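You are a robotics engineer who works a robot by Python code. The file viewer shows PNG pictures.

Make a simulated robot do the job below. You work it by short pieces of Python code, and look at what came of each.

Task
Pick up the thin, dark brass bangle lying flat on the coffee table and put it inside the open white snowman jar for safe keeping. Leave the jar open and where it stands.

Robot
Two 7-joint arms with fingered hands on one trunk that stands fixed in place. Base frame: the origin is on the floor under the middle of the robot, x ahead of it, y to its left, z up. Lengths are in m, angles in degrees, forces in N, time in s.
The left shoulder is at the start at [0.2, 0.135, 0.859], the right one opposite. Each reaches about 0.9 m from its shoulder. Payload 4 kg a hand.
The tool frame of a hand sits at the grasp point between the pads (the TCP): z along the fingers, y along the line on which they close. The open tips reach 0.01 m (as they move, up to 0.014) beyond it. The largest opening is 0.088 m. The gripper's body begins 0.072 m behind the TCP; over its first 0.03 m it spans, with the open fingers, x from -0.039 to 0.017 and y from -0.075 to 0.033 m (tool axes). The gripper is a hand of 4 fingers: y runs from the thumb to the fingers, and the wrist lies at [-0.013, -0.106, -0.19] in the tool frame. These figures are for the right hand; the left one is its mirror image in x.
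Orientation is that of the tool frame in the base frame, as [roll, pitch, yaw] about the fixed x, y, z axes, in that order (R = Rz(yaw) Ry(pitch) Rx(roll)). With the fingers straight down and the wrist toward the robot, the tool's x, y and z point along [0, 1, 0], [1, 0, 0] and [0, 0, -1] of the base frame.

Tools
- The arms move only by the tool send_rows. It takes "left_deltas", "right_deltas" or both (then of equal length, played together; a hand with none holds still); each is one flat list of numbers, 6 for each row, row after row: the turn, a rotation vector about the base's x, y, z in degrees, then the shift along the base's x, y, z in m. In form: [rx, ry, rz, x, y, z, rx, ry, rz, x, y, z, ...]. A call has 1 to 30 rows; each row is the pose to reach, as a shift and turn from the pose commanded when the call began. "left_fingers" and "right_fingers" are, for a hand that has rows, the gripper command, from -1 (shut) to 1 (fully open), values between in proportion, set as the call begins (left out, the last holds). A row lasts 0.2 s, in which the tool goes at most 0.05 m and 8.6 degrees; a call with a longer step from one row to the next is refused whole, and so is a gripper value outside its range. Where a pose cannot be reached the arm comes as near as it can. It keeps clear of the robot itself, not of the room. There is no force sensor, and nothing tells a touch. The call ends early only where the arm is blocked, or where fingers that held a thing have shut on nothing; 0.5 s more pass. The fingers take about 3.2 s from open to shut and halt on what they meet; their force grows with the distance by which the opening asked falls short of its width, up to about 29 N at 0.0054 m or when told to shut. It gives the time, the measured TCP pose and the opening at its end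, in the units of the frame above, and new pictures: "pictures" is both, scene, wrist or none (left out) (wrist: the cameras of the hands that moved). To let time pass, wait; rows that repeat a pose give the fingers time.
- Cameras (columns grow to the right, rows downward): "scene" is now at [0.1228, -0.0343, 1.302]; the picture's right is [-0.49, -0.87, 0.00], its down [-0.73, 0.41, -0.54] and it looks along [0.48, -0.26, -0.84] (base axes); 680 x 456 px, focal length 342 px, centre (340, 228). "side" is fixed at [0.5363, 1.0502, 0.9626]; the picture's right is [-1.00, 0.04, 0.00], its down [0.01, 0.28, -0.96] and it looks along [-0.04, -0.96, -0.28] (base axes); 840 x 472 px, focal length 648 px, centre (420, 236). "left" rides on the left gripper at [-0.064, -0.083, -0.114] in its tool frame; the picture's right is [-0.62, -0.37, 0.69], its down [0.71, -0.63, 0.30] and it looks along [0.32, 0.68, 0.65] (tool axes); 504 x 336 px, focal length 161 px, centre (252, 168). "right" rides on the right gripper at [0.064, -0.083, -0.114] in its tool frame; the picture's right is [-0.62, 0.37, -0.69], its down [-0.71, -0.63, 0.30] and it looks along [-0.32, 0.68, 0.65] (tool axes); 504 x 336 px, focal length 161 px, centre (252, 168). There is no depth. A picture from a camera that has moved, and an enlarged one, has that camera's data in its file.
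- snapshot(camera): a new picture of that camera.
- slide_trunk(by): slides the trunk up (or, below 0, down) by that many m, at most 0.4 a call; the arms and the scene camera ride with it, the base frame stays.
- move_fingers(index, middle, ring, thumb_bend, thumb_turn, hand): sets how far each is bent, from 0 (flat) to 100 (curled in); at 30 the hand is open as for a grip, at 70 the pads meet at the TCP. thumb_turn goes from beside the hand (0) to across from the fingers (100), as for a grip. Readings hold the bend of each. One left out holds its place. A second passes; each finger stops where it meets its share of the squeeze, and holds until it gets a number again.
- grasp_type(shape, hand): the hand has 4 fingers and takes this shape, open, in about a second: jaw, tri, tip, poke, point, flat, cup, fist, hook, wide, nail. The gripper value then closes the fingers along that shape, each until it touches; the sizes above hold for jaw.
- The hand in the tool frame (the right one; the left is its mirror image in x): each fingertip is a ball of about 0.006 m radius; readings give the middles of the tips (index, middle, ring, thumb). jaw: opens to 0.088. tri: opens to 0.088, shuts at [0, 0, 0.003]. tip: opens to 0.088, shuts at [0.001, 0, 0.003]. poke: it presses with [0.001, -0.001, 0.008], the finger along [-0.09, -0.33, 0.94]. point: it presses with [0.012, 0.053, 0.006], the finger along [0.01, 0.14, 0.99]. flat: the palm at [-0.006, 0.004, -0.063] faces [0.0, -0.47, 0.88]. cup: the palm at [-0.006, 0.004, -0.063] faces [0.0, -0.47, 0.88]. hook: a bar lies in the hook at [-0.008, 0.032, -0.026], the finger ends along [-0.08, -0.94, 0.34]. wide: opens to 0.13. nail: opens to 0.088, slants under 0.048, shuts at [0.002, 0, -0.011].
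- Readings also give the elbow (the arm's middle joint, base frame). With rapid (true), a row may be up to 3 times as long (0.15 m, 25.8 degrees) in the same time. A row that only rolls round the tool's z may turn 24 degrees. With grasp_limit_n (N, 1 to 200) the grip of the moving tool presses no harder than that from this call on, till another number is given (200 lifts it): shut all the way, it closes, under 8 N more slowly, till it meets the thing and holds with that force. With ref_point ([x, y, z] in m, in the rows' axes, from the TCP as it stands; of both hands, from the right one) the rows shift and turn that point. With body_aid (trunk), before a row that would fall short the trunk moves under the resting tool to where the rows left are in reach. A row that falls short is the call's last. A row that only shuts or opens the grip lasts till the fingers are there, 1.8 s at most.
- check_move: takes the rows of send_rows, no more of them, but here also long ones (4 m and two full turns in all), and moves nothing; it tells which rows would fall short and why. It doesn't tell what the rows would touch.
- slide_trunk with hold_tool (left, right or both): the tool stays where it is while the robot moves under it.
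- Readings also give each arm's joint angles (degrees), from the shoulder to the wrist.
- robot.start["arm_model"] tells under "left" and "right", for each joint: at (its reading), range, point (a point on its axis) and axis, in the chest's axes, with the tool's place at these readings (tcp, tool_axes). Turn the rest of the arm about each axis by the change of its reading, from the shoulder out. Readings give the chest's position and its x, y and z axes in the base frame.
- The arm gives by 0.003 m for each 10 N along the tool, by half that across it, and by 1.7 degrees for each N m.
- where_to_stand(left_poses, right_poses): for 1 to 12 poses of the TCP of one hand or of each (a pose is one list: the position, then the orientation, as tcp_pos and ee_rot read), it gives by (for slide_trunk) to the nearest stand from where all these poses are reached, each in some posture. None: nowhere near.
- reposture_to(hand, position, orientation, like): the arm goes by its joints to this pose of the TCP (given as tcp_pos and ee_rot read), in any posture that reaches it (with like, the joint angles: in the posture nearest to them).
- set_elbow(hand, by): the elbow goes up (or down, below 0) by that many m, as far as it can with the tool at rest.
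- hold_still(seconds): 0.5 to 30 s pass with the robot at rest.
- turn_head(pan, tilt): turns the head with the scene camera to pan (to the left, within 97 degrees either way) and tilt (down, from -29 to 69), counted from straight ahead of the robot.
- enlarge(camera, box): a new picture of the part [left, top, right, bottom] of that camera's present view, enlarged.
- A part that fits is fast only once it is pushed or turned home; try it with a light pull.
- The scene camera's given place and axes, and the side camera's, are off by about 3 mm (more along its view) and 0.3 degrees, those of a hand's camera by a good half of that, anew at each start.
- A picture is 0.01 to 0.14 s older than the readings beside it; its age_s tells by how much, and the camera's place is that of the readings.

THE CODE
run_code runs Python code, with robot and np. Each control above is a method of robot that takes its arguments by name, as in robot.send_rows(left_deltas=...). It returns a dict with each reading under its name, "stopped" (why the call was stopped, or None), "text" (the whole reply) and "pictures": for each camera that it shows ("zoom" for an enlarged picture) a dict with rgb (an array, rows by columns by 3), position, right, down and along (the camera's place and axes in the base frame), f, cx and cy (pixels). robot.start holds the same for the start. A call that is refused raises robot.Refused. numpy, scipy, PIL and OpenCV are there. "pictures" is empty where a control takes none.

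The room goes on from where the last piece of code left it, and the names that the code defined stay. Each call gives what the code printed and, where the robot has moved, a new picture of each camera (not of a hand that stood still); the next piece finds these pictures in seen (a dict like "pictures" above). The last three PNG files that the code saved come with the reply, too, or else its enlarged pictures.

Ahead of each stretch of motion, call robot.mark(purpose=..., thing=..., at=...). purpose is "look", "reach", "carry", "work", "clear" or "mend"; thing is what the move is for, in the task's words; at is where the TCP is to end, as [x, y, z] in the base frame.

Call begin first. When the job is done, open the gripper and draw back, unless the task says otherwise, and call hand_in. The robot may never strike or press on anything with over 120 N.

Request:
begin()

```text
The code runs in /workdir/runs/start0.
time_s: 0.0
left_tcp_pos: [0.6281, 0.1183, 0.7547]
left_ee_rot: [-179.9, 0.0, 90.0]
left_grip_width: 0.0878
left_shape: jaw
left_bend: [30.0, 30.0, 30.0, 30.0, 97.0]
left_fingertips: [[-0.0056, 0.0489, 0.0017], [0.0092, 0.0499, 0.0028], [0.0232, 0.05, 0.0], [0.0004, -0.0502, 0.0007]]
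left_joint angles: [-4.8, 14.7, -4.3, 135.1, -4.1, -6.8, 5.2]
left_elbow: [0.3257, 0.1287, 1.1969]
right_tcp_pos: [0.5067, -0.3831, 0.7927]
right_ee_rot: [-179.9, 0.0, 90.1]
right_grip_width: 0.0874
right_shape: jaw
right_bend: [30.0, 30.0, 30.0, 30.0, 97.0]
right_fingertips: [[0.0058, 0.0494, 0.0021], [-0.0091, 0.0498, 0.003], [-0.0227, 0.0508, -0.0004], [-0.0002, -0.0498, 0.0004]]
right_joint angles: [51.1, 10.4, -1.5, 131.4, 66.9, 31.6, -109.5]
right_elbow: [0.2602, -0.215, 1.208]
trunk travel left (down, up): [-0.314, 0.456]
chest position: [0.2014, 0.0002, 0.8642]
chest axes: [[1.0, -0.0002, -0.0012], [0.0002, 1.0, 0.0002], [0.0012, -0.0002, 1.0]]
head pan, tilt: [-29.0, 57.0]
at 0 s; pictures: scene, right, left, side
```

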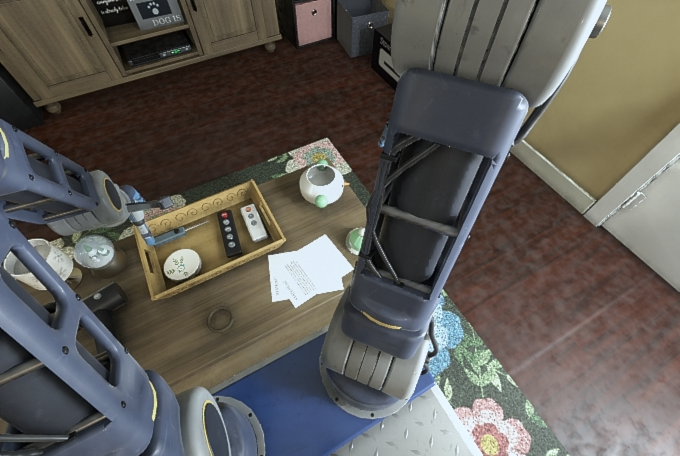

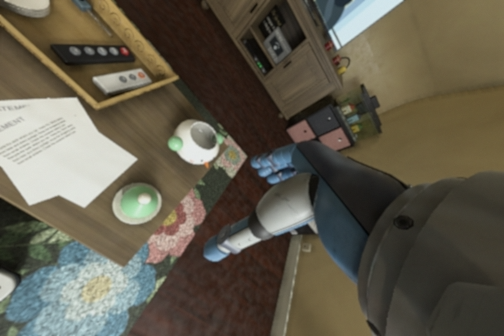

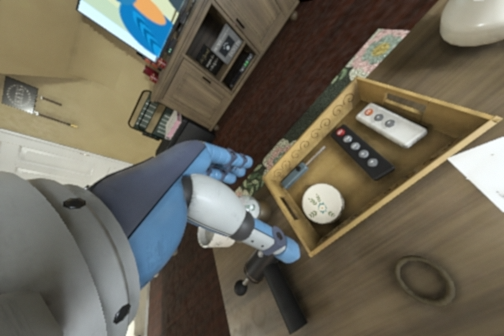

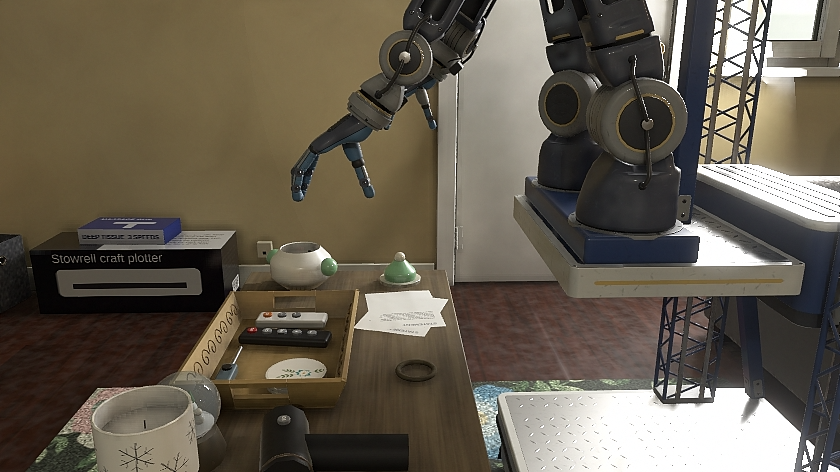

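```python
from PIL import Image
import json
print(robot.start.keys())
print(robot.start['arm_model'])
S=robot.start['pictures']
for k,v in S.items(): print(k,{a:b for a,b in v.items() if a!='rgb'})
z1=robot.enlarge(camera='scene',box=[180,290,260,345])['pictures']['zoom']
z2=robot.enlarge(camera='side',box=[370,340,460,400])['pictures']['zoom']
z3=robot.enlarge(camera='left',box=[375,240,475,320])['pictures']['zoom']
for z in (z1,z2,z3): print(z['rgb'].shape,{a:b for a,b in z.items() if a!='rgb'})
```

```text
dict_keys(['stopped', 'text', 'time_s', 'left_tcp_pos', 'left_ee_rot', 'left_grip_width', 'left_shape', 'left_bend', 'left_fingertips', 'left_joint angles', 'left_elbow', 'right_tcp_pos', 'right_ee_rot', 'right_grip_width', 'right_shape', 'right_bend', 'right_fingertips', 'right_joint angles', 'right_elbow', 'trunk travel left (down, up)', 'chest position', 'chest axes', 'head pan, tilt', 'pictures', 'arm_model'])
{'left': {'at': [-4.75, 14.74, -4.27, 135.06, -4.13, -6.8, 5.24], 'range': [[-124.0, 124.0], [-84.0, 118.0], [-147.0, 147.0], [2.0, 147.0], [-164.0, 164.0], [-115.0, 115.0], [-172.0, 172.0]], 'point': [[-0.0009, 0.1351, -0.1545], [-0.0011, 0.1352, -0.0045], [0.0262, 0.1329, 0.1001], [0.1257, 0.1274, 0.3348], [0.2093, 0.1278, 0.2652], [0.319, 0.1301, 0.0776], [0.3612, 0.1301, 0.0217]], 'axis': [[-0.0012, 0.0002, 1.0], [0.0829, 0.9966, -0.0001], [-0.2524, 0.0209, -0.9674], [0.0109, 0.9998, 0.0187], [-0.5047, -0.0107, 0.8632], [0.073, 0.9958, 0.055], [-0.603, 0.0001, 0.7978]], 'slides': [False, False, False, False, False, False, False], 'tcp': [0.4252, 0.1175, -0.1121], 'tool_axes': [[0.0001, 1.0, -0.0001], [1.0, -0.0001, 0.0014], [0.0014, -0.0001, -1.0]]}, 'right': {'at': [51.11, 10.38, -1.53, 131.43, 66.93, 31.58, -109.55], 'range': [[-124.0, 124.0], [-84.0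, 118.0], [-147.0, 147.0], [2.0, 147.0], [-164.0, 164.0], [-115.0, 115.0], [-172.0, 172.0]], 'point': [[-0.0009, -0.1349, -0.1544], [-0.0011, -0.1348, -0.0044], [0.011, -0.15, 0.1019], [0.0614, -0.2142, 0.3435], [0.1173, -0.2878, 0.2861], [0.1984, -0.3951, 0.1154], [0.2406, -0.3951, 0.0595]], 'axis': [[0.0012, -0.0002, -1.0], [0.7783, 0.6278, 0.0008], [0.1119, -0.14, 0.9838], [0.7945, 0.6072, -0.0039], [0.3734, -0.4937, -0.7853], [0.7518, -0.3348, 0.568], [0.6027, -0.0004, -0.798]], 'slides': [False, False, False, False, False, False, False], 'tcp': [0.3045, -0.3826, -0.0743], 'tool_axes': [[0.0004, 1.0, -0.0002], [1.0, -0.0004, 0.0011], [0.0011, -0.0002, -1.0]]}}
scene {'position': array([ 0.1228, -0.0343,  1.302 ]), 'right': array([-4.854e-01, -8.743e-01,  4.000e-04]), 'down': array([-0.7336,  0.407 , -0.5442]), 'along': array([ 0.4756, -0.2645, -0.8389]), 'f': 341.5, 'cx': 340.0, 'cy': 228.0, 'age_s': 0.04}
right {'position': array([ 0.4242, -0.3185,  0.9068]), 'right': array([ 0.369 , -0.6207,  0.6918]), 'down': array([-0.6313, -0.7137, -0.3035]), 'along': array([ 0.6821, -0.3248, -0.6551]), 'f': 160.8, 'cx': 252.0, 'cy': 168.0, 'age_s': 0.04}
left {'position': array([0.5429, 0.0529, 0.8687]), 'right': array([-0.3702, -0.62  , -0.6918]), 'down': array([-0.6304,  0.7147, -0.3032]), 'along': array([ 0.6824,  0.3238, -0.6554]), 'f': 160.8, 'cx': 252.0, 'cy': 168.0, 'age_s': 0.041}
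side {'position': array([0.5363, 1.0502, 0.9626]), 'right': array([-0.9992,  0.0403,  0.    ]), 'down': array([ 0.0115,  0.2839, -0.9588]), 'along': array([-0.0387, -0.958 , -0.2841]), 'f': 648.4, 'cx': 420.0, 'cy': 236.0, 'age_s': 0.053}
(456, 680, 3) {'position': array([ 0.1228, -0.0343,  1.302 ]), 'right': array([-4.854e-01, -8.743e-01,  4.000e-04]), 'down': array([-0.7336,  0.407 , -0.5442]), 'along': array([ 0.4756, -0.2645, -0.8389]), 'f': 2831.2, 'cx': 1334.9, 'cy': -514.0, 'age_s': 0.04}
(472, 840, 3) {'position': array([0.5363, 1.0502, 0.9626]), 'right': array([-0.9992,  0.0403,  0.    ]), 'down': array([ 0.0115,  0.2839, -0.9588]), 'along': array([-0.0387, -0.958 , -0.2841]), 'f': 5100.8, 'cx': 459.3, 'cy': -818.1, 'age_s': 0.053}
(336, 504, 3) {'position': array([0.5429, 0.0529, 0.8687]), 'right': array([-0.3702, -0.62  , -0.6918]), 'down': array([-0.6304,  0.7147, -0.3032]), 'along': array([ 0.6824,  0.3238, -0.6554]), 'f': 675.4, 'cx': -474.6, 'cy': -302.4, 'age_s': 0.041}
at 0 s; pictures: 002_zoom.png, 003_zoom.png, 004_zoom.png
```

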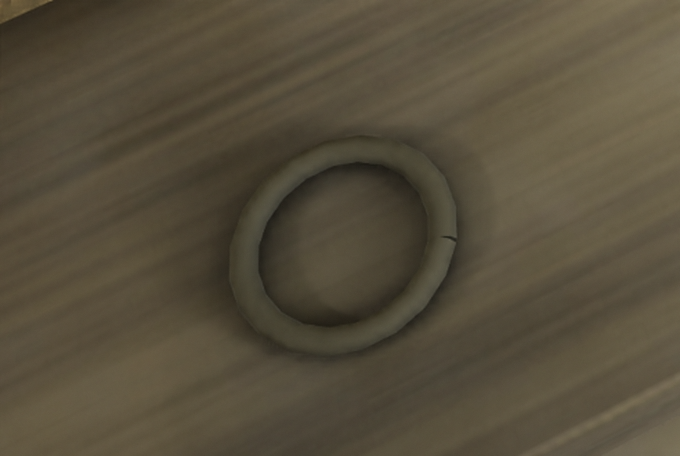

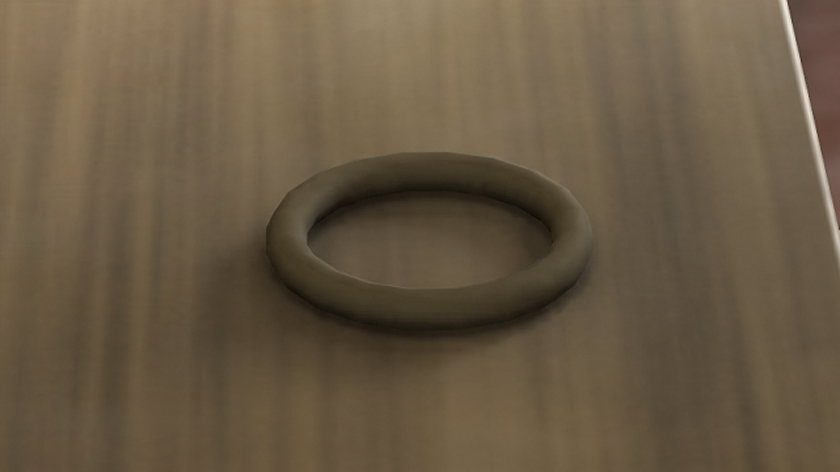

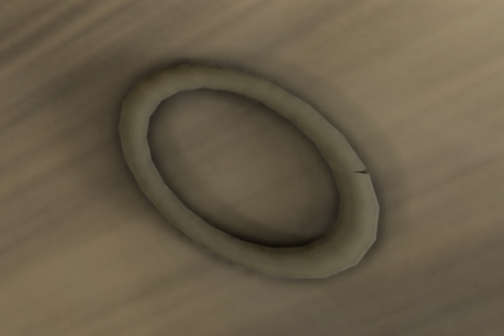

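```python
def ray(c,u,v):
    d=np.array(c['along'])+np.array(c['right'])*(u-c['cx'])/c['f']+np.array(c['down'])*(v-c['cy'])/c['f']
    return np.array(c['position']),d/np.linalg.norm(d)
def tri(obs):
    A=np.zeros((3,3));b=np.zeros(3);R=[]
    for c,u,v in obs:
        p,d=ray(c,u,v);M=np.eye(3)-np.outer(d,d);A+=M;b+=M@p;R.append((p,M))
    x=np.linalg.solve(A,b)
    return x,[round(float(np.linalg.norm(M@(x-p))),4) for p,M in R]
def onz(c,u,v,z):
    p,d=ray(c,u,v);return p+d*(z-p[2])/d[2]
def proj(c,P):
    q=np.array(P)-np.array(c['position'])
    zz=q@np.array(c['along'])
    return np.stack([c['cx']+c['f']*(q@np.array(c['right']))/zz,c['cy']+c['f']*(q@np.array(c['down']))/zz],-1)
np.set_printoptions(precision=4,suppress=True)
print(tri([(z1,343,245),(z2,429,241),(z3,249,170)]))
print(tri([(z1,343,245),(z2,429,241)]))
print(tri([(z1,343,245),(z3,249,170)]))
print(tri([(z2,429,241),(z3,249,170)]))
j1=robot.enlarge(camera='scene',box=[280,150,370,215])['pictures']['zoom']
j2=robot.enlarge(camera='side',box=[250,230,360,300])['pictures']['zoom']
j3=robot.enlarge(camera='right',box=[155,110,245,175])['pictures']['zoom']
```

```text
(array([0.5054, 0.0955, 0.4522]), [0.0044, 0.0026, 0.003])
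(array([0.507 , 0.0965, 0.4518]), [0.0032, 0.0032])
(array([0.504 , 0.0933, 0.4658]), [0.0005, 0.0005])
(array([0.5032, 0.0945, 0.4492]), [0.0008, 0.0008])
at 0 s; pictures: 005_zoom.png, 006_zoom.png, 007_zoom.png
```

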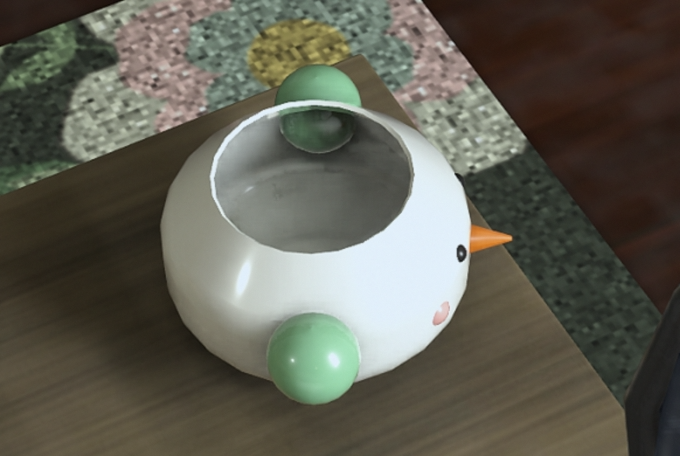

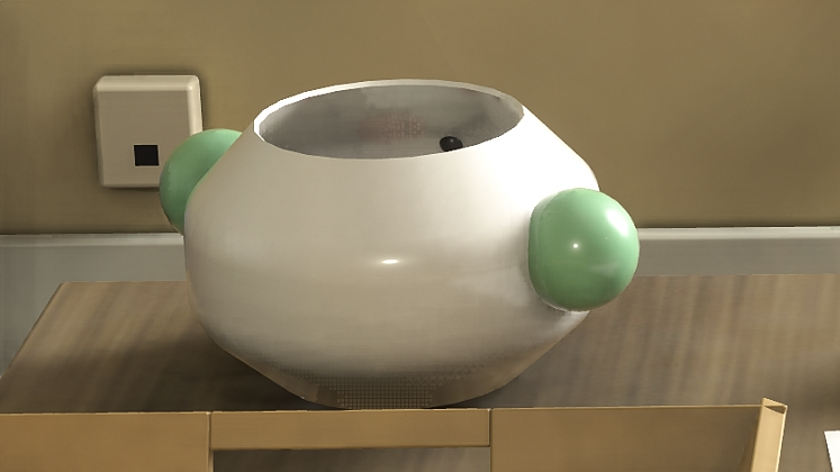

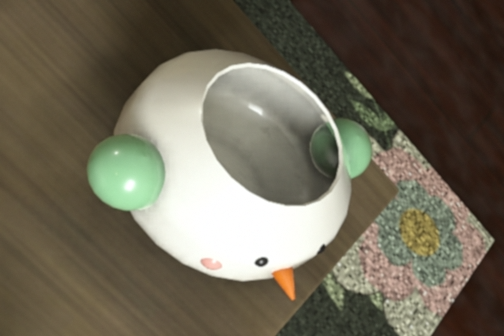

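```python
print(tri([(j1,312,177),(j2,389,119),(j3,272,134)]))
print(tri([(j1,312,177),(j2,389,119)]))
print(tri([(j2,389,119),(j3,272,134)]))
Jc=tri([(j1,312,177),(j2,389,119),(j3,272,134)])[0]
print('ear',tri([(j1,313,358),(j2,583,249),(j3,126,172)]))
print('nose',tri([(j1,512,238),(j3,295,300)]))
def circ(P):
    P=np.array(P);A=np.c_[2*P[:,:2],np.ones(len(P))];b=(P[:,:2]**2).sum(1)
    s=np.linalg.lstsq(A,b,rcond=None)[0];r=np.sqrt(s[2]+s[0]**2+s[1]**2)
    return s[:2],2*r,np.round(np.linalg.norm(P[:,:2]-s[:2],axis=1)-r,4)
zz=Jc[2]
print('in scene',circ([onz(j1,u,v,zz) for u,v in [(215,180),(224,146),(250,120),(310,105),(370,117),(402,145),(411,175),(402,208),(372,238),(310,252),(255,240),(225,215)]]))
print('in side',circ([onz(j2,u,v,zz) for u,v in [(259,127),(300,97),(400,85),(480,92),(520,112),(490,142),(380,158),(290,150)]]))
print('in right',circ([onz(j3,u,v,zz) for u,v in [(204,110),(216,77),(250,67),(300,87),(333,130),(337,170),(305,203),(255,192),(215,152)]]))
zb=0.452
print('out scene',circ([onz(z1,u,v,zb) for u,v in [(229,268),(245,207),(300,153),(362,136),(425,156),(456,210),(445,275),(395,332),(320,356),(255,330)]]))
print('in scene',circ([onz(z1,u,v,zb) for u,v in [(258,260),(275,210),(320,171),(362,162),(408,180),(428,220),(417,272),(377,314),(325,326),(275,305)]]))
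print(onz(z2,266,241,zb),onz(z2,592,241,zb),onz(z2,307,239,zb),onz(z2,553,239,zb))
print('out left',circ([onz(z3,u,v,zb) for u,v in [(119,125),(135,80),(185,62),(260,80),(330,125),(372,180),(378,235),(325,279),(240,267),(170,226),(130,170)]]))
# table corners
print('corner',tri([(j1,361,55),(j2,63,283),(j3,398,188)]))
```

```text
(array([ 0.7459, -0.3168,  0.5356]), [0.0018, 0.0028, 0.001])
(array([ 0.7455, -0.3167,  0.5353]), [0.0023, 0.0023])
(array([ 0.7452, -0.3168,  0.535 ]), [0.0019, 0.0019])
ear (array([ 0.6828, -0.2836,  0.5021]), [0.0025, 0.0044, 0.0019])
nose (array([ 0.7135, -0.3964,  0.4869]), [0.0003, 0.0003])
in scene (array([ 0.7483, -0.3176]), np.float64(0.0836532635849048), array([-0.0006,  0.0003,  0.0009, -0.0006, -0.0002, -0.    , -0.0001,
        0.0001,  0.0007, -0.0005, -0.0001,  0.    ]))
in side (array([ 0.7425, -0.3091]), np.float64(0.08188706033213602), array([ 0.0005,  0.0018, -0.0015, -0.0012,  0.001 ,  0.0016, -0.0017,
       -0.0005]))
in right (array([ 0.7486, -0.3182]), np.float64(0.08224677801102692), array([-0.0004,  0.0009,  0.    , -0.0004, -0.0001, -0.0001,  0.0007,
       -0.0003, -0.0004]))
out scene (array([0.5108, 0.0957]), np.float64(0.06820030940074673), array([-0.    ,  0.0001,  0.    , -0.0002, -0.    ,  0.0001,  0.    ,
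       -0.0001,  0.0001, -0.0001]))
in scene (array([0.5107, 0.0955]), np.float64(0.051003721010368076), array([ 0.0001, -0.0002,  0.    ,  0.0001, -0.    , -0.0001, -0.0001,
        0.0003, -0.0003,  0.    ]))
[0.5379 0.0985 0.452 ] [0.4705 0.1012 0.452 ] [0.5294 0.098  0.452 ] [0.4785 0.1001 0.452 ]
out left (array([0.5054, 0.0964]), np.float64(0.06926075756944786), array([-0.0006,  0.0007,  0.0006, -0.0007, -0.0004,  0.0003,  0.0002,
        0.0001, -0.0002,  0.0006, -0.0006]))
corner (array([ 0.8758, -0.4058,  0.4495]), [0.001, 0.0032, 0.0022])
at 0 s; pictures: none, as the robot has not moved
```

```python
h1=robot.enlarge(camera='side',box=[260,80,440,210])['pictures']['zoom']
h2=robot.enlarge(camera='scene',box=[90,165,200,255])['pictures']['zoom']
print('tray corners',tri([(S['scene'],151,300),(S['side'],346,382),(S['left'],309,256)]),tri([(S['scene'],286,239),(S['side'],358,290),(S['left'],502,118),(S['right'],97,108)]))
print(robot.where_to_stand(left_poses=[[0.536,0.096,0.455,180,0,90],[0.746,-0.317,0.51,180+25,0,50],[0.746,-0.317,0.51,180-25,0,50]])['text'])
```

```text
tray corners (array([0.6122, 0.2217, 0.5039]), [0.0035, 0.0046, 0.0013]) (array([ 0.6115, -0.1389,  0.5037]), [0.0036, 0.003, 0.0011, 0.0004])
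by: None
at 0 s; pictures: scene, side, 008_zoom.png, 009_zoom.png
```

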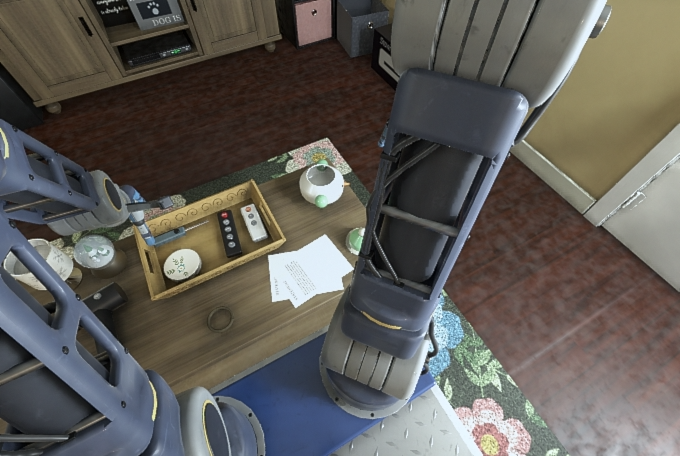

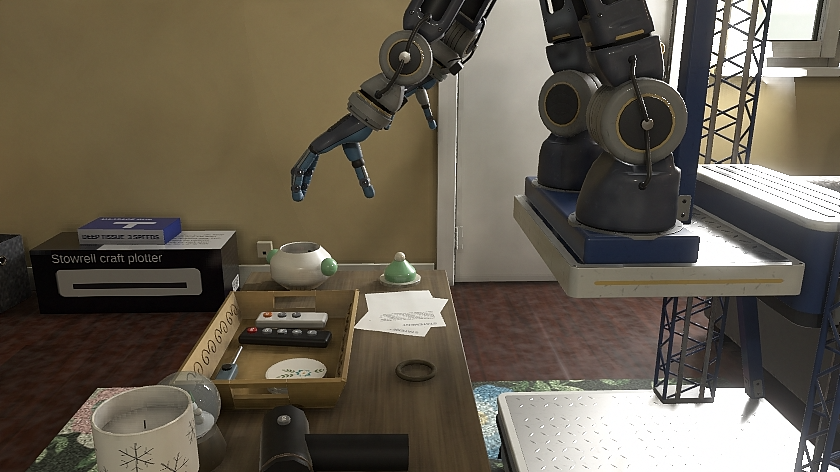

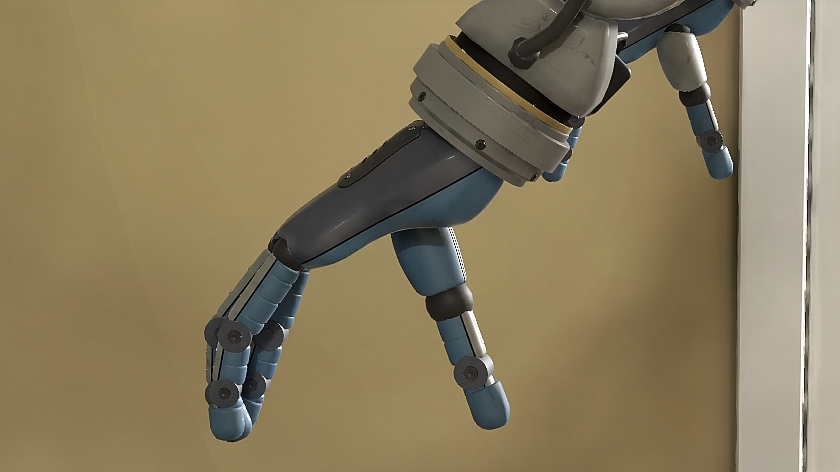

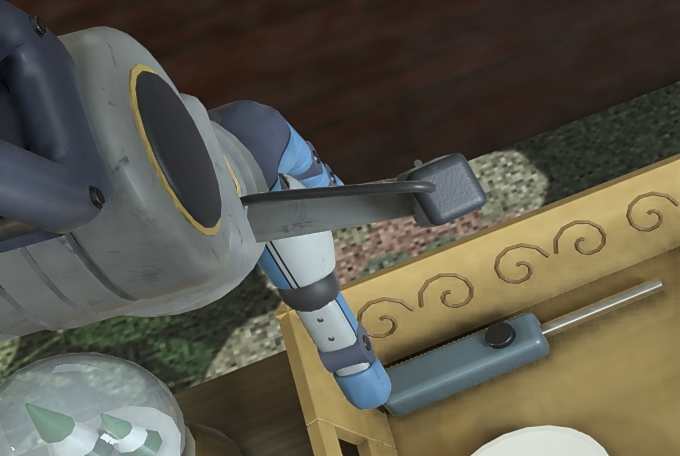

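```python
from scipy.spatial.transform import Rotation as Rot
def Rm(e): return Rot.from_euler('xyz',e,degrees=True)
st=robot.start
P0=np.array(st['left_tcp_pos']);R0=Rm(st['left_ee_rot'])
def row(P,R,Pa,Ra): return list((R*Ra.inv()).as_rotvec(degrees=True))+list(np.array(P)-Pa)
print(Rm([180+25,0,50]).as_matrix(),Rm([180-25,0,50]).as_matrix())
for yaw in (90,70,50):
  for roll in (155,165,180,200):
    rows=row([0.536,0.096,0.52],Rm([180,0,90]),P0,R0)+row([0.536,0.096,0.445],Rm([180,0,90]),P0,R0)+row([0.536,0.096,0.58],Rm([180,0,90]),P0,R0)+row([0.746,-0.317,0.6],Rm([roll,0,yaw]),P0,R0)+row([0.746,-0.317,0.49],Rm([roll,0,yaw]),P0,R0)
    r=robot.check_move(left_deltas=[float(a) for a in rows])
    print(yaw,roll,r['text'])
```

```text
[[ 0.6428  0.6943 -0.3237]
 [ 0.766  -0.5826  0.2717]
 [-0.     -0.4226 -0.9063]] [[ 0.6428  0.6943  0.3237]
 [ 0.766  -0.5826 -0.2717]
 [ 0.      0.4226 -0.9063]]
90 155 left hand would fall short: row 3, 4 (row 3: joint 4 at its end (1 is at the shoulder); short by 0.048 m and 0.0 degrees; another posture of the arm reaches the last pose; with body_aid the robot looks for a place from which the rows are in reach)
left fingertips at the last pose, as now bent (base frame): [[0.789, -0.323, 0.509], [0.791, -0.309, 0.508], [0.789, -0.295, 0.511], [0.699, -0.318, 0.468]]
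90 165 left hand would fall short: row 3 (row 3: joint 4 at its end (1 is at the shoulder); short by 0.048 m and 0.0 degrees; another posture of the arm reaches the last pose; with body_aid the robot looks for a place from which the rows are in reach)
left fingertips at the last pose, as now bent (base frame): [[0.792, -0.323, 0.501], [0.793, -0.309, 0.5], [0.792, -0.295, 0.503], [0.696, -0.318, 0.476]]
90 180 left hand would fall short: row 3 (row 3: joint 4 at its end (1 is at the shoulder); short by 0.048 m and 0.0 degrees; another posture of the arm reaches the last pose; with body_aid the robot looks for a place from which the rows are in reach)
left fingertips at the last pose, as now bent (base frame): [[0.793, -0.323, 0.488], [0.794, -0.309, 0.487], [0.794, -0.295, 0.49], [0.694, -0.318, 0.489]]
90 200 left hand would fall short: row 3, 5 (row 3: joint 4 at its end (1 is at the shoulder); short by 0.048 m and 0.0 degrees; the last pose is in reach with the trunk moved by -0.05 m; with body_aid the robot looks for a place from which the rows are in reach)
left fingertips at the last pose, as now bent (base frame): [[0.79, -0.323, 0.471], [0.79, -0.309, 0.47], [0.791, -0.295, 0.473], [0.697, -0.318, 0.506]]
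70 155 left hand would fall short: row 3, 4 (row 3: joint 4 at its end (1 is at the shoulder); short by 0.048 m and 0.0 degrees; another posture of the arm reaches the last pose; with body_aid the robot looks for a place from which the rows are in reach)
left fingertips at the last pose, as now bent (base frame): [[0.785, -0.338, 0.509], [0.791, -0.325, 0.508], [0.795, -0.312, 0.511], [0.702, -0.303, 0.468]]
70 165 left hand would fall short: row 3 (row 3: joint 4 at its end (1 is at the shoulder); short by 0.048 m and 0.0 degrees; another posture of the arm reaches the last pose; with body_aid the robot looks for a place from which the rows are in reach)
left fingertips at the last pose, as now bent (base frame): [[0.787, -0.339, 0.501], [0.793, -0.326, 0.5], [0.797, -0.313, 0.503], [0.699, -0.302, 0.476]]
70 180 left hand would fall short: row 3 (row 3: joint 4 at its end (1 is at the shoulder); short by 0.048 m and 0.0 degrees; another posture of the arm reaches the last pose; with body_aid the robot looks for a place from which the rows are in reach)
left fingertips at the last pose, as now bent (base frame): [[0.788, -0.339, 0.488], [0.794, -0.327, 0.487], [0.799, -0.313, 0.49], [0.697, -0.301, 0.489]]
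70 200 left hand would fall short: row 3, 5 (row 3: joint 4 at its end (1 is at the shoulder); short by 0.048 m and 0.0 degrees; the last pose is in reach with the trunk moved by -0.05 m; with body_aid the robot looks for a place from which the rows are in reach)
left fingertips at the last pose, as now bent (base frame): [[0.785, -0.338, 0.471], [0.79, -0.325, 0.47], [0.796, -0.312, 0.473], [0.7, -0.302, 0.506]]
50 155 left hand would fall short: row 3, 4 (row 3: joint 4 at its end (1 is at the shoulder); short by 0.048 m and 0.0 degrees; another posture of the arm reaches the last pose; with body_aid the robot looks for a place from which the rows are in reach)
left fingertips at the last pose, as now bent (base frame): [[0.776, -0.351, 0.509], [0.786, -0.341, 0.508], [0.794, -0.329, 0.511], [0.71, -0.289, 0.468]]
50 165 left hand would fall short: row 3 (row 3: joint 4 at its end (1 is at the shoulder); short by 0.048 m and 0.0 degrees; another posture of the arm reaches the last pose; with body_aid the robot looks for a place from which the rows are in reach)
left fingertips at the last pose, as now bent (base frame): [[0.778, -0.353, 0.501], [0.787, -0.343, 0.5], [0.796, -0.331, 0.503], [0.707, -0.287, 0.476]]
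50 180 left hand would fall short: row 3 (row 3: joint 4 at its end (1 is at the shoulder); short by 0.048 m and 0.0 degrees; another posture of the arm reaches the last pose; with body_aid the robot looks for a place from which the rows are in reach)
left fingertips at the last pose, as now bent (base frame): [[0.778, -0.353, 0.488], [0.788, -0.343, 0.487], [0.797, -0.332, 0.49], [0.706, -0.286, 0.489]]
50 200 left hand would fall short: row 3, 5 (row 3: joint 4 at its end (1 is at the shoulder); short by 0.048 m and 0.0 degrees; the last pose is in reach with the trunk moved by -0.05 m; with body_aid the robot looks for a place from which the rows are in reach)
left fingertips at the last pose, as now bent (base frame): [[0.776, -0.351, 0.471], [0.785, -0.341, 0.47], [0.795, -0.331, 0.473], [0.708, -0.288, 0.506]]
at 0 s; pictures: scene, side
```

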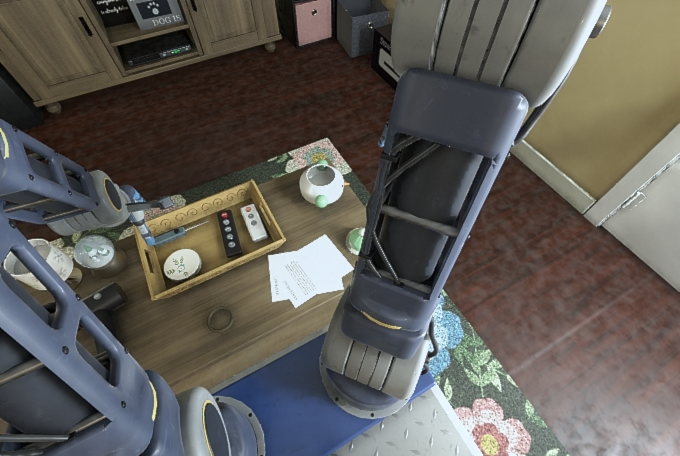

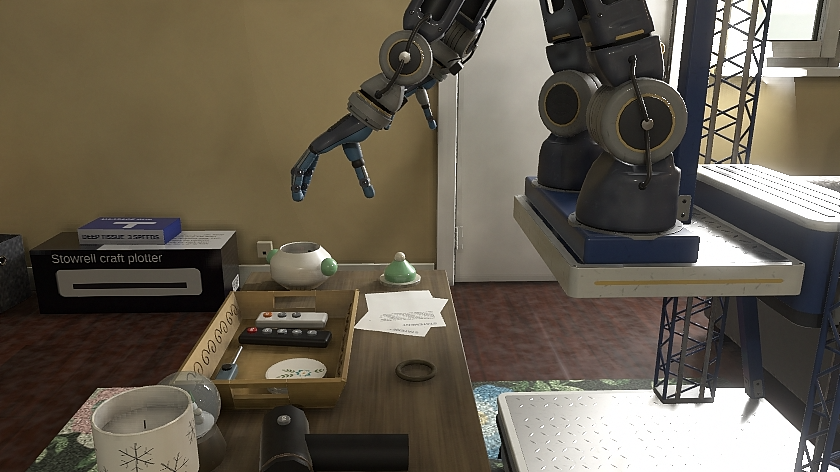

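```python
Bc=np.array([0.506,0.096,0.453]);Jc=np.array([0.746,-0.317,0.535])
def fl(rows): return [float(a) for r in rows for a in r]
for yaw in (50,35,20):
  Rg=Rm([180,0,yaw]);yv=Rg.as_matrix()[:,1];G=Bc+0.03*yv
  for roll,y2 in ((150,50),(160,50),(160,70),(180,50)):
    rows=[row([0.60,0.10,0.64],Rm([180,0,(90+yaw)/2]),P0,R0),row([G[0],G[1],0.52],Rg,P0,R0),row([G[0],G[1],0.443],Rg,P0,R0),row([G[0],G[1],0.52],Rg,P0,R0),row([0.57,-0.05,0.59],Rg,P0,R0),row([0.746,-0.317,0.6],Rm([roll,0,y2]),P0,R0),row([0.746,-0.317,0.49],Rm([roll,0,y2]),P0,R0)]
    r=robot.check_move(left_deltas=fl(rows))
    print(yaw,roll,y2,r['text'].split('\n')[0])
```

```text
50 150 50 every row is in reach
50 160 50 every row is in reach
50 160 70 every row is in reach
50 180 50 every row is in reach
35 150 50 every row is in reach
35 160 50 every row is in reach
35 160 70 every row is in reach
35 180 50 every row is in reach
20 150 50 every row is in reach
20 160 50 every row is in reach
20 160 70 every row is in reach
20 180 50 every row is in reach
at 0 s; pictures: scene, side
```

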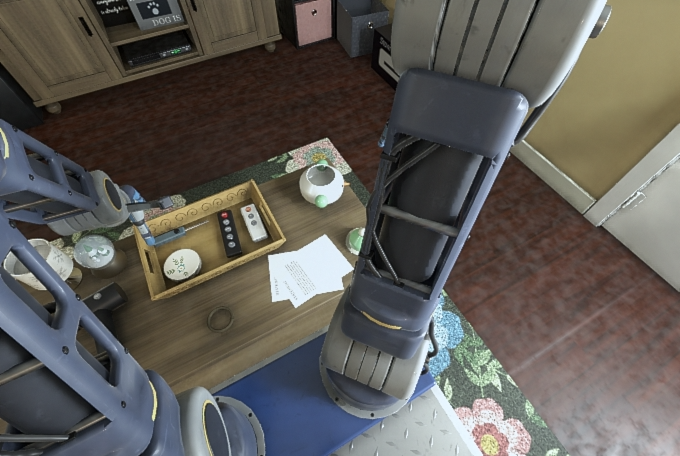

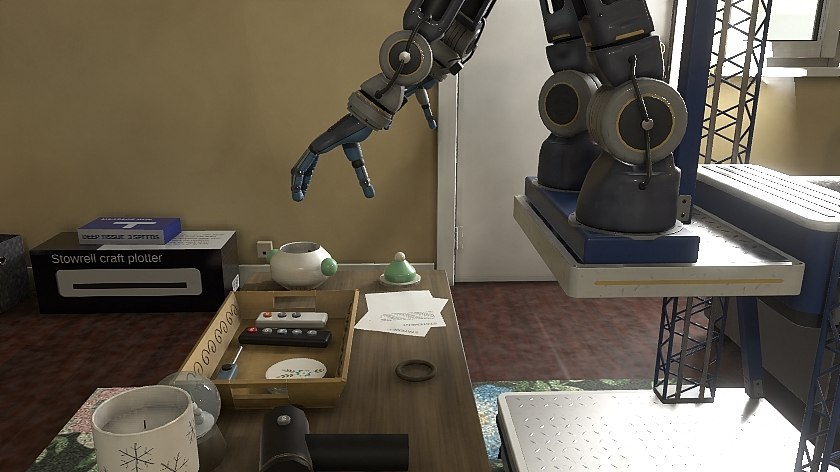

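```python
from scipy.spatial.transform import Slerp
from math import comb
cur={'P':P0.copy(),'R':R0}
def bez(pts,t):
    n=len(pts)-1
    return sum(comb(n,i)*(1-t)**(n-i)*t**i*np.array(p) for i,p in enumerate(pts))
def ease(t): return 0.5-0.5*np.cos(np.pi*t)
def slerp(Ra,Rb,t): return Rot.from_rotvec((Rb*Ra.inv()).as_rotvec()*t)*Ra
def mkrows(poses): return fl([row(P,R,cur['P'],cur['R']) for P,R in poses])
def go(poses,**kw):
    r=robot.send_rows(left_deltas=mkrows(poses),**kw)
    if r['stopped'] is None: cur['P'],cur['R']=np.array(poses[-1][0]),poses[-1][1]
    else: cur['P'],cur['R']=np.array(r['left_tcp_pos']),Rm(r['left_ee_rot'])
    return r
def show(r):
    print('stopped',r['stopped'],'t',r['time_s'])
    for k in r:
        if k.startswith('left_') or k=='chest position': print(' ',k,r[k])
Rg=Rm([180,0,45]);Mg=Rg.as_matrix()
G=Bc+0.03*Mg[:,1]+0.002*Mg[:,0]
pre=np.array([G[0],G[1],0.48])
N=14
poses=[]
for i in range(1,N+1):
    t=ease(i/N)
    poses.append((bez([P0,[0.60,0.10,0.66],[G[0]+0.012,G[1],0.56],pre],t),slerp(R0,Rg,min(1,t*1.2))))
for P,R in poses:
    w=P+R.apply([0.013,-0.106,-0.19]);print(P,round(np.linalg.norm(w-[0.2,0.135,0.859]),3))
c=robot.check_move(left_deltas=mkrows(poses));print(c['text'])
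if c['text'].startswith('every row'):
    robot.mark(purpose='reach',thing='brass bangle',at=[float(G[0]),float(G[1]),0.445])
    r=robot.grasp_type(shape='nail',hand='left');show(r)
    r=go(poses,left_fingers=-0.52);show(r)
```

```text
[0.627  0.1176 0.7511] 0.332
[0.6237 0.1155 0.7406] 0.327
[0.6179 0.1122 0.7236] 0.319
[0.6094 0.1076 0.7008] 0.309
[0.5985 0.1021 0.6736] 0.3
[0.5858 0.0962 0.6433] 0.293
[0.5723 0.0904 0.6118] 0.29
[0.5595 0.0853 0.5809] 0.292
[0.5484 0.0813 0.5522] 0.299
[0.5399 0.0785 0.5271] 0.308
[0.5341 0.077  0.5069] 0.315
[0.5307 0.0764 0.492 ] 0.32
[0.5291 0.0762 0.483 ] 0.323
[0.5286 0.0762 0.48  ] 0.325
every row is in reach
left fingertips at the last pose, as now bent (base frame): [[0.558, 0.037, 0.478], [0.568, 0.046, 0.477], [0.578, 0.056, 0.48], [0.491, 0.111, 0.479]]
stopped None t 0.9
  left_tcp_pos [0.628, 0.1188, 0.7542]
  left_ee_rot [-179.9, 0.0, 90.0]
  left_grip_width 0.0878
  left_shape nail
  left_bend [31.0, 90.0, 92.0, 33.0, 97.0]
  left_fingertips [[0.0002, 0.0498, 0.0022], [0.0078, -0.0026, -0.0347], [0.0213, -0.0058, -0.042], [0.0004, -0.0502, 0.0007]]
  left_joint angles [-4.6, 14.8, -4.2, 135.1, -4.2, -6.8, 5.3]
  left_elbow [0.3267, 0.1266, 1.198]
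  chest position [0.2014, 0.0002, 0.8642]
stopped None t 4.1
  left_tcp_pos [0.5279, 0.0756, 0.4798]
  left_ee_rot [179.9, -0.2, 45.0]
  left_grip_width 0.0207
  left_shape nail
  left_bend [71.0, 93.0, 95.0, 50.0, 100.0]
  left_fingertips [[-0.0021, 0.0164, -0.0109], [0.0071, -0.0032, -0.0403], [0.0213, -0.0057, -0.0461], [-0.0013, -0.0169, -0.0109]]
  left_joint angles [6.4, 65.1, 1.1, 136.0, -34.7, -52.2, -21.9]
  left_elbow [0.5434, 0.1728, 0.9766]
  chest position [0.2015, 0.0003, 0.8641]
at 4 s; pictures: scene, left, side
```

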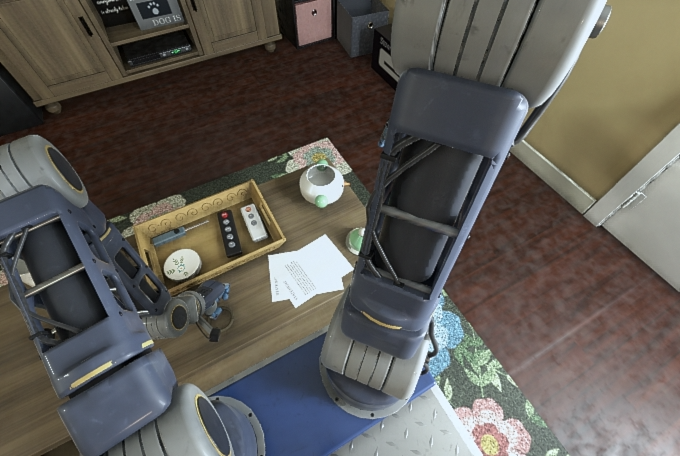

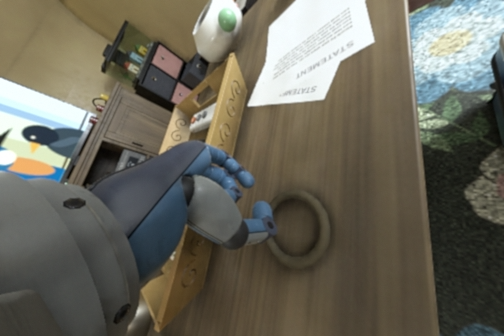

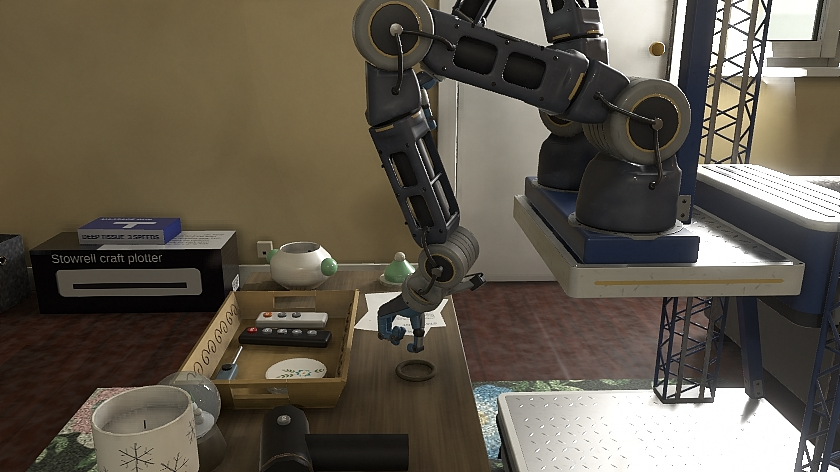

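```python
a1=robot.enlarge(camera='left',box=[210,165,360,280])['pictures']['zoom']
a2=robot.enlarge(camera='side',box=[340,290,480,395])['pictures']['zoom']
a3=robot.enlarge(camera='scene',box=[170,270,270,350])['pictures']['zoom']
th=np.linspace(0,2*np.pi,8,endpoint=False)
ringpts=lambda C,r:np.array(C)+np.c_[r*np.cos(th),r*np.sin(th),0*th]
print(proj(a1,ringpts(Bc,0.03)))
```

```text
[[206.1841 164.0102]
 [216.6942 232.8445]
 [267.5044 283.4608]
 [337.6871 276.193 ]
 [375.0751 202.899 ]
 [349.1666 121.2251]
 [288.6372  87.6936]
 [233.6664 108.0564]]
at 4 s; pictures: 042_zoom.png, 043_zoom.png, 044_zoom.png
```

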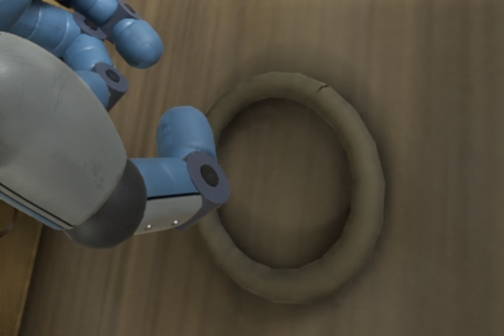

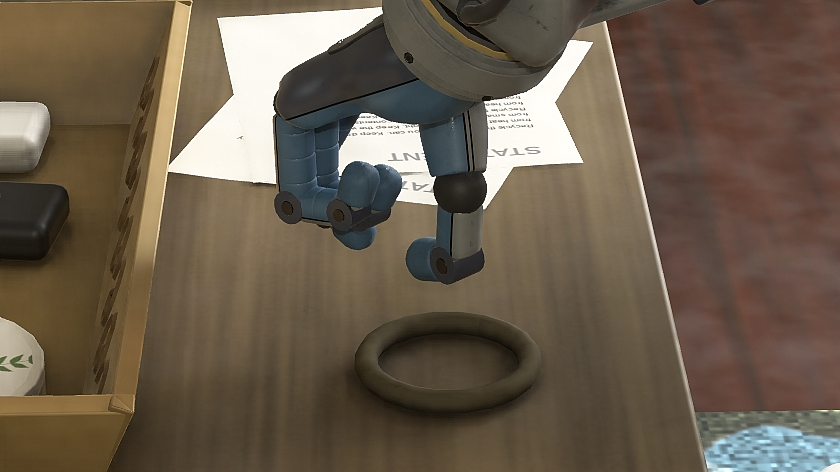

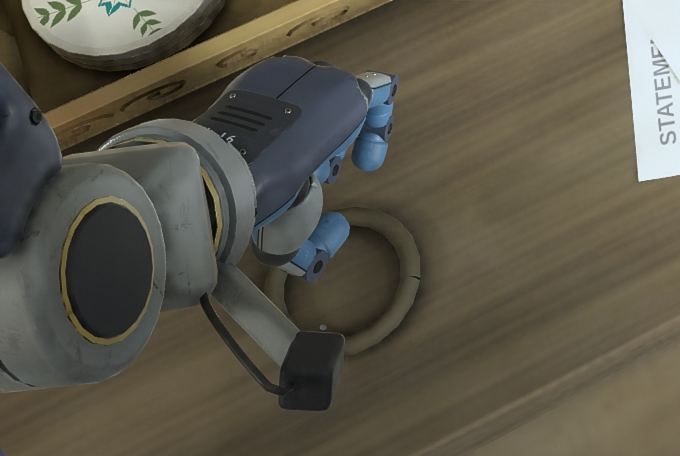

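```python
from scipy.optimize import least_squares
T=np.linspace(0,2*np.pi,720,endpoint=False)
def raydist(c,u,v,C,R):
    p,d=ray(c,u,v);Q=np.array(C)+np.c_[R*np.cos(T),R*np.sin(T),0*T]-p
    return np.min(np.linalg.norm(Q-np.outer(Q@d,d),axis=1))
ob={'a1':(a1,[(212,106),(240,82),(280,72),(325,84),(360,118),(381,165),(384,210),(368,258),(335,290),(292,303),(250,293),(215,262),(198,226),(222,130),(245,107),(278,98),(315,112),(343,148),(352,190),(342,235),(315,262),(285,269),(250,257),(222,222)]),
'a2':(a2,[(355,362),(542,360),(448,312),(448,412),(378,362),(519,360),(448,334),(448,389)]),
'z3':(z3,[(119,125),(135,80),(185,62),(260,80),(330,125),(372,180),(378,235),(325,279),(240,267),(170,226),(130,170),(148,130),(200,89),(338,205),(285,246)]),
'z1':(z1,[(229,268),(245,207),(300,153),(362,136),(425,156),(456,210),(445,275),(395,332),(320,356),(255,330),(258,260),(275,210),(320,171),(362,162),(408,180),(428,220),(417,272),(377,314),(325,326),(275,305)])}
for k in ob:
    c,pts=ob[k]
    s=least_squares(lambda x:[raydist(c,u,v,[x[0],x[1],0.453],x[2])-x[3] for u,v in pts],[0.506,0.096,0.03,0.004]);print(k,s.x,np.std(s.fun))
c,pts=ob['a1']
s=least_squares(lambda x:[raydist(c,u,v,x[:3],0.0297)-x[3] for u,v in pts],[0.506,0.096,0.453,0.004]);print('size',s.x)
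s=least_squares(lambda x:[raydist(ob[k][0],u,v,x[:3],x[4])-x[3] for k in ('a1','z3') for u,v in ob[k][1]],[0.506,0.096,0.453,0.004,0.03]);print('wrist x2',s.x)
s=least_squares(lambda x:[raydist(ob[k][0],u,v,x[:3],x[4])-x[3] for k in ('a1','a2') for u,v in ob[k][1]],[0.506,0.096,0.453,0.004,0.03]);print('wrist+side',s.x)
tips=np.array(r['left_tcp_pos'])+Rm(r['left_ee_rot']).apply(r['left_fingertips'])
print(tips)
for c in (a1,a2,a3): print(proj(c,tips))
```

```text
a1 [0.5083 0.0955 0.0303 0.0042] 0.00027047780919677917
a2 [0.5039 0.1004 0.0296 0.0041] 0.00021200944532417885
z3 [0.5056 0.0962 0.0298 0.0047] 0.00043760277464016954
z1 [0.5103 0.0955 0.0298 0.0041] 0.00019312162659010867
size [0.5066 0.0953 0.4559 0.0041]
wrist x2 [0.506  0.0955 0.4569 0.0043 0.0296]
wrist+side [0.5071 0.0958 0.4529 0.0041 0.0301]
[[0.538  0.0625 0.4907]
 [0.5305 0.0828 0.5201]
 [0.5388 0.0946 0.526 ]
 [0.515  0.0866 0.4907]]
[[146.3668  49.6761]
 [ 74.8175  96.0496]
 [ 30.0952 133.4973]
 [185.7828 131.846 ]]
[[353.0918 221.5385]
 [373.0793 171.3805]
 [350.1168 170.619 ]
 [416.6799 249.5539]]
[[370.2412 163.0516]
 [309.8142 174.2123]
 [272.0095 165.6993]
 [333.5805 233.6002]]
at 4 s; pictures: none, as the robot has not moved
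```

```python
Bc=np.array([0.5074,0.0957,0.454])
G=np.array([0.530,0.076,0.444])
poses=[([G[0],G[1],z],Rg) for z in (0.472,0.461,0.452,0.447,0.444)]
r=go(poses);show(r)
a1=robot.enlarge(camera='left',box=[210,160,360,290])['pictures']['zoom']
a2=robot.enlarge(camera='side',box=[360,320,460,395])['pictures']['zoom']
a3=robot.enlarge(camera='scene',box=[185,280,265,345])['pictures']['zoom']
```

```text
stopped None t 5.4
  left_tcp_pos [0.5291, 0.0749, 0.4436]
  left_ee_rot [179.9, -0.1, 45.2]
  left_grip_width 0.0212
  left_shape nail
  left_bend [71.0, 93.0, 95.0, 50.0, 100.0]
  left_fingertips [[-0.0021, 0.0164, -0.0109], [0.0071, -0.0032, -0.0403], [0.0213, -0.0057, -0.0461], [-0.0013, -0.0169, -0.0109]]
  left_joint angles [6.2, 71.4, 1.0, 131.6, -34.1, -53.9, -23.1]
  left_elbow [0.5529, 0.1744, 0.9419]
  chest position [0.2015, 0.0003, 0.8642]
at 5 s; pictures: scene, left, side, 046_zoom.png, 047_zoom.png, 048_zoom.png
```

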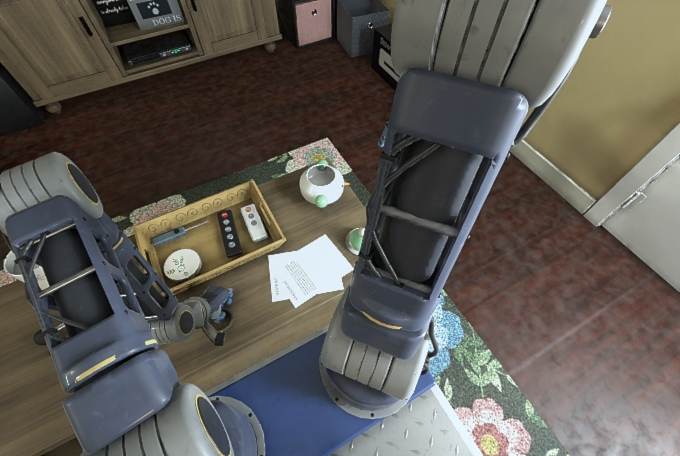

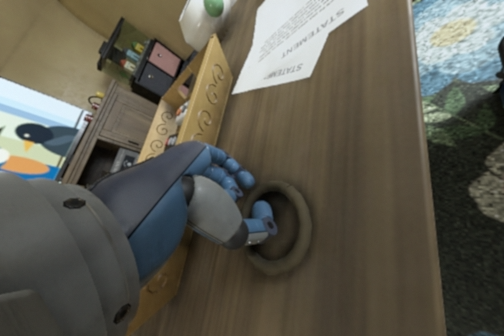

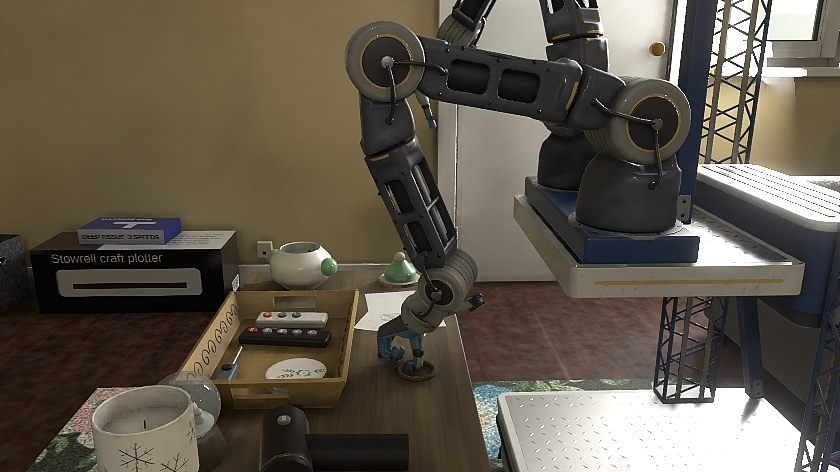

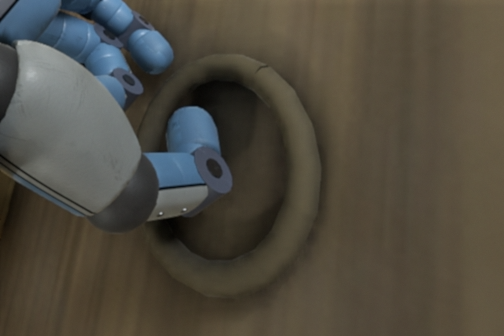

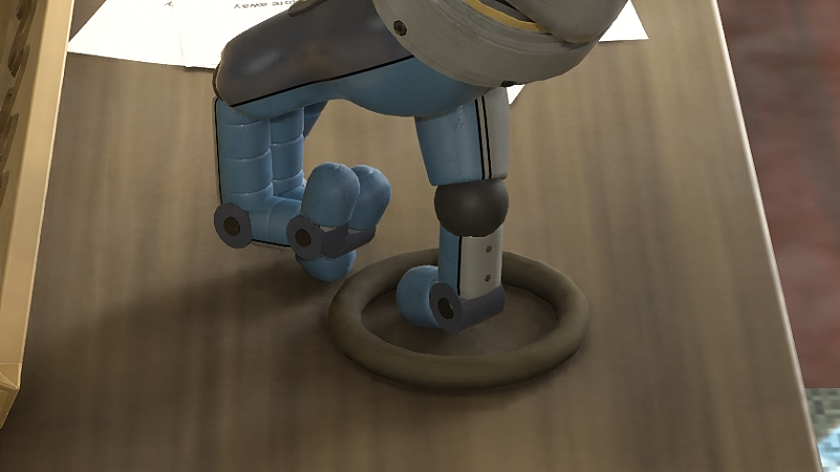

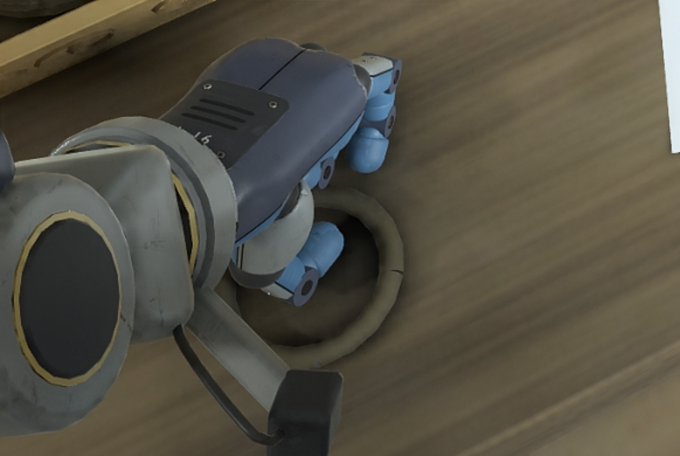

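```python
ob['b1']=(a1,[(141,125),(158,90),(190,63),(225,54),(262,62),(293,90),(314,130),(321,180),(311,232),(282,273),(245,293),(215,297),(180,282),(152,250),(180,103),(215,81),(250,88),(275,118),(288,165),(281,215),(255,250),(215,260),(185,246)])
c,pts=ob['b1']
s=least_squares(lambda x:[raydist(c,u,v,x[:3],0.0297)-x[3] for u,v in pts],[0.506,0.096,0.453,0.004]);print('size',s.x,np.std(s.fun))
for ks in (('a1','b1'),('b1','a2'),('a1','b1','z3')):
    s=least_squares(lambda x:[raydist(ob[k][0],u,v,x[:3],x[4])-x[3] for k in ks for u,v in ob[k][1]],[0.506,0.096,0.453,0.004,0.03]);print(ks,s.x)
tips=np.array(r['left_tcp_pos'])+Rm(r['left_ee_rot']).apply(r['left_fingertips'])
print(tips)
for c in (a1,a2,a3): print(proj(c,tips))
print('thumb',tri([(a1,190,129),(a2,422,296),(a3,325,241)]),'index',tri([(a1,153,53),(a2,327,255),(a3,367,154)]))
print('seam',tri([(a1,262,67),(a3,397,271),(ob['a1'][0],323,87)]))
```

```text
size [0.5071 0.0949 0.4539 0.0041] 0.00023360011658473193
('a1', 'b1') [0.5103 0.0954 0.4498 0.0043 0.0309]
('b1', 'a2') [0.5067 0.0952 0.4526 0.0041 0.0298]
('a1', 'b1', 'z3') [0.5062 0.0953 0.4558 0.0042 0.0296]
[[0.5392 0.0619 0.4545]
 [0.5317 0.0822 0.4839]
 [0.54   0.094  0.4897]
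 [0.5162 0.0859 0.4545]]
[[157.9392  55.925 ]
 [ 93.8976  97.0471]
 [ 54.0979 130.5738]
 [193.0873 128.8214]]
[[322.9836 244.0286]
 [350.7309 177.7716]
 [319.0054 178.4667]
 [411.3495 285.2522]]
[[370.4401 163.6847]
 [299.9332 178.328 ]
 [255.2295 168.5563]
 [327.799  248.1337]]
thumb (array([0.5166, 0.0865, 0.4539]), [0.0011, 0.0038, 0.0027]) index (array([0.541 , 0.0618, 0.454 ]), [0.0016, 0.0037, 0.0024])
seam (array([0.4933, 0.0658, 0.4562]), [0.001, 0.0019, 0.0009])
at 5 s; pictures: none, as the robot has not moved
```

```python
G[2]=0.442
r=go([(G,Rg)]);show(r)
r=go([(G,Rg)],left_fingers=-1,grasp_limit_n=5);show(r)
a1=robot.enlarge(camera='left',box=[210,160,360,290])['pictures']['zoom']
a2=robot.enlarge(camera='side',box=[360,320,460,395])['pictures']['zoom']
a3=robot.enlarge(camera='scene',box=[185,280,265,345])['pictures']['zoom']
```

```text
stopped None t 5.9
  left_tcp_pos [0.5291, 0.0751, 0.4432]
  left_ee_rot [179.9, -0.1, 45.2]
  left_grip_width 0.0221
  left_shape nail
  left_bend [71.0, 93.0, 95.0, 50.0, 100.0]
  left_fingertips [[-0.0021, 0.0164, -0.0109], [0.0071, -0.0032, -0.0403], [0.0213, -0.0057, -0.0461], [-0.001, -0.0168, -0.0119]]
  left_joint angles [6.3, 71.5, 1.0, 131.5, -34.2, -53.9, -23.0]
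  left_elbow [0.5529, 0.1744, 0.9419]
  chest position [0.2014, 0.0002, 0.8643]
stopped None t 7.8
  left_tcp_pos [0.5297, 0.0748, 0.4436]
  left_ee_rot [179.9, -0.1, 45.2]
  left_grip_width 0.0053
  left_shape nail
  left_bend [76.0, 97.0, 98.0, 50.0, 100.0]
  left_fingertips [[-0.0043, 0.0038, -0.0115], [0.0068, -0.0032, -0.0439], [0.0214, -0.0052, -0.0494], [-0.0026, -0.0135, -0.0125]]
  left_joint angles [6.3, 71.5, 1.0, 131.4, -34.2, -53.8, -23.0]
  left_elbow [0.5519, 0.1737, 0.9393]
  chest position [0.2014, 0.0003, 0.8642]
at 8 s; pictures: scene, left, side, 052_zoom.png, 053_zoom.png, 054_zoom.png
```

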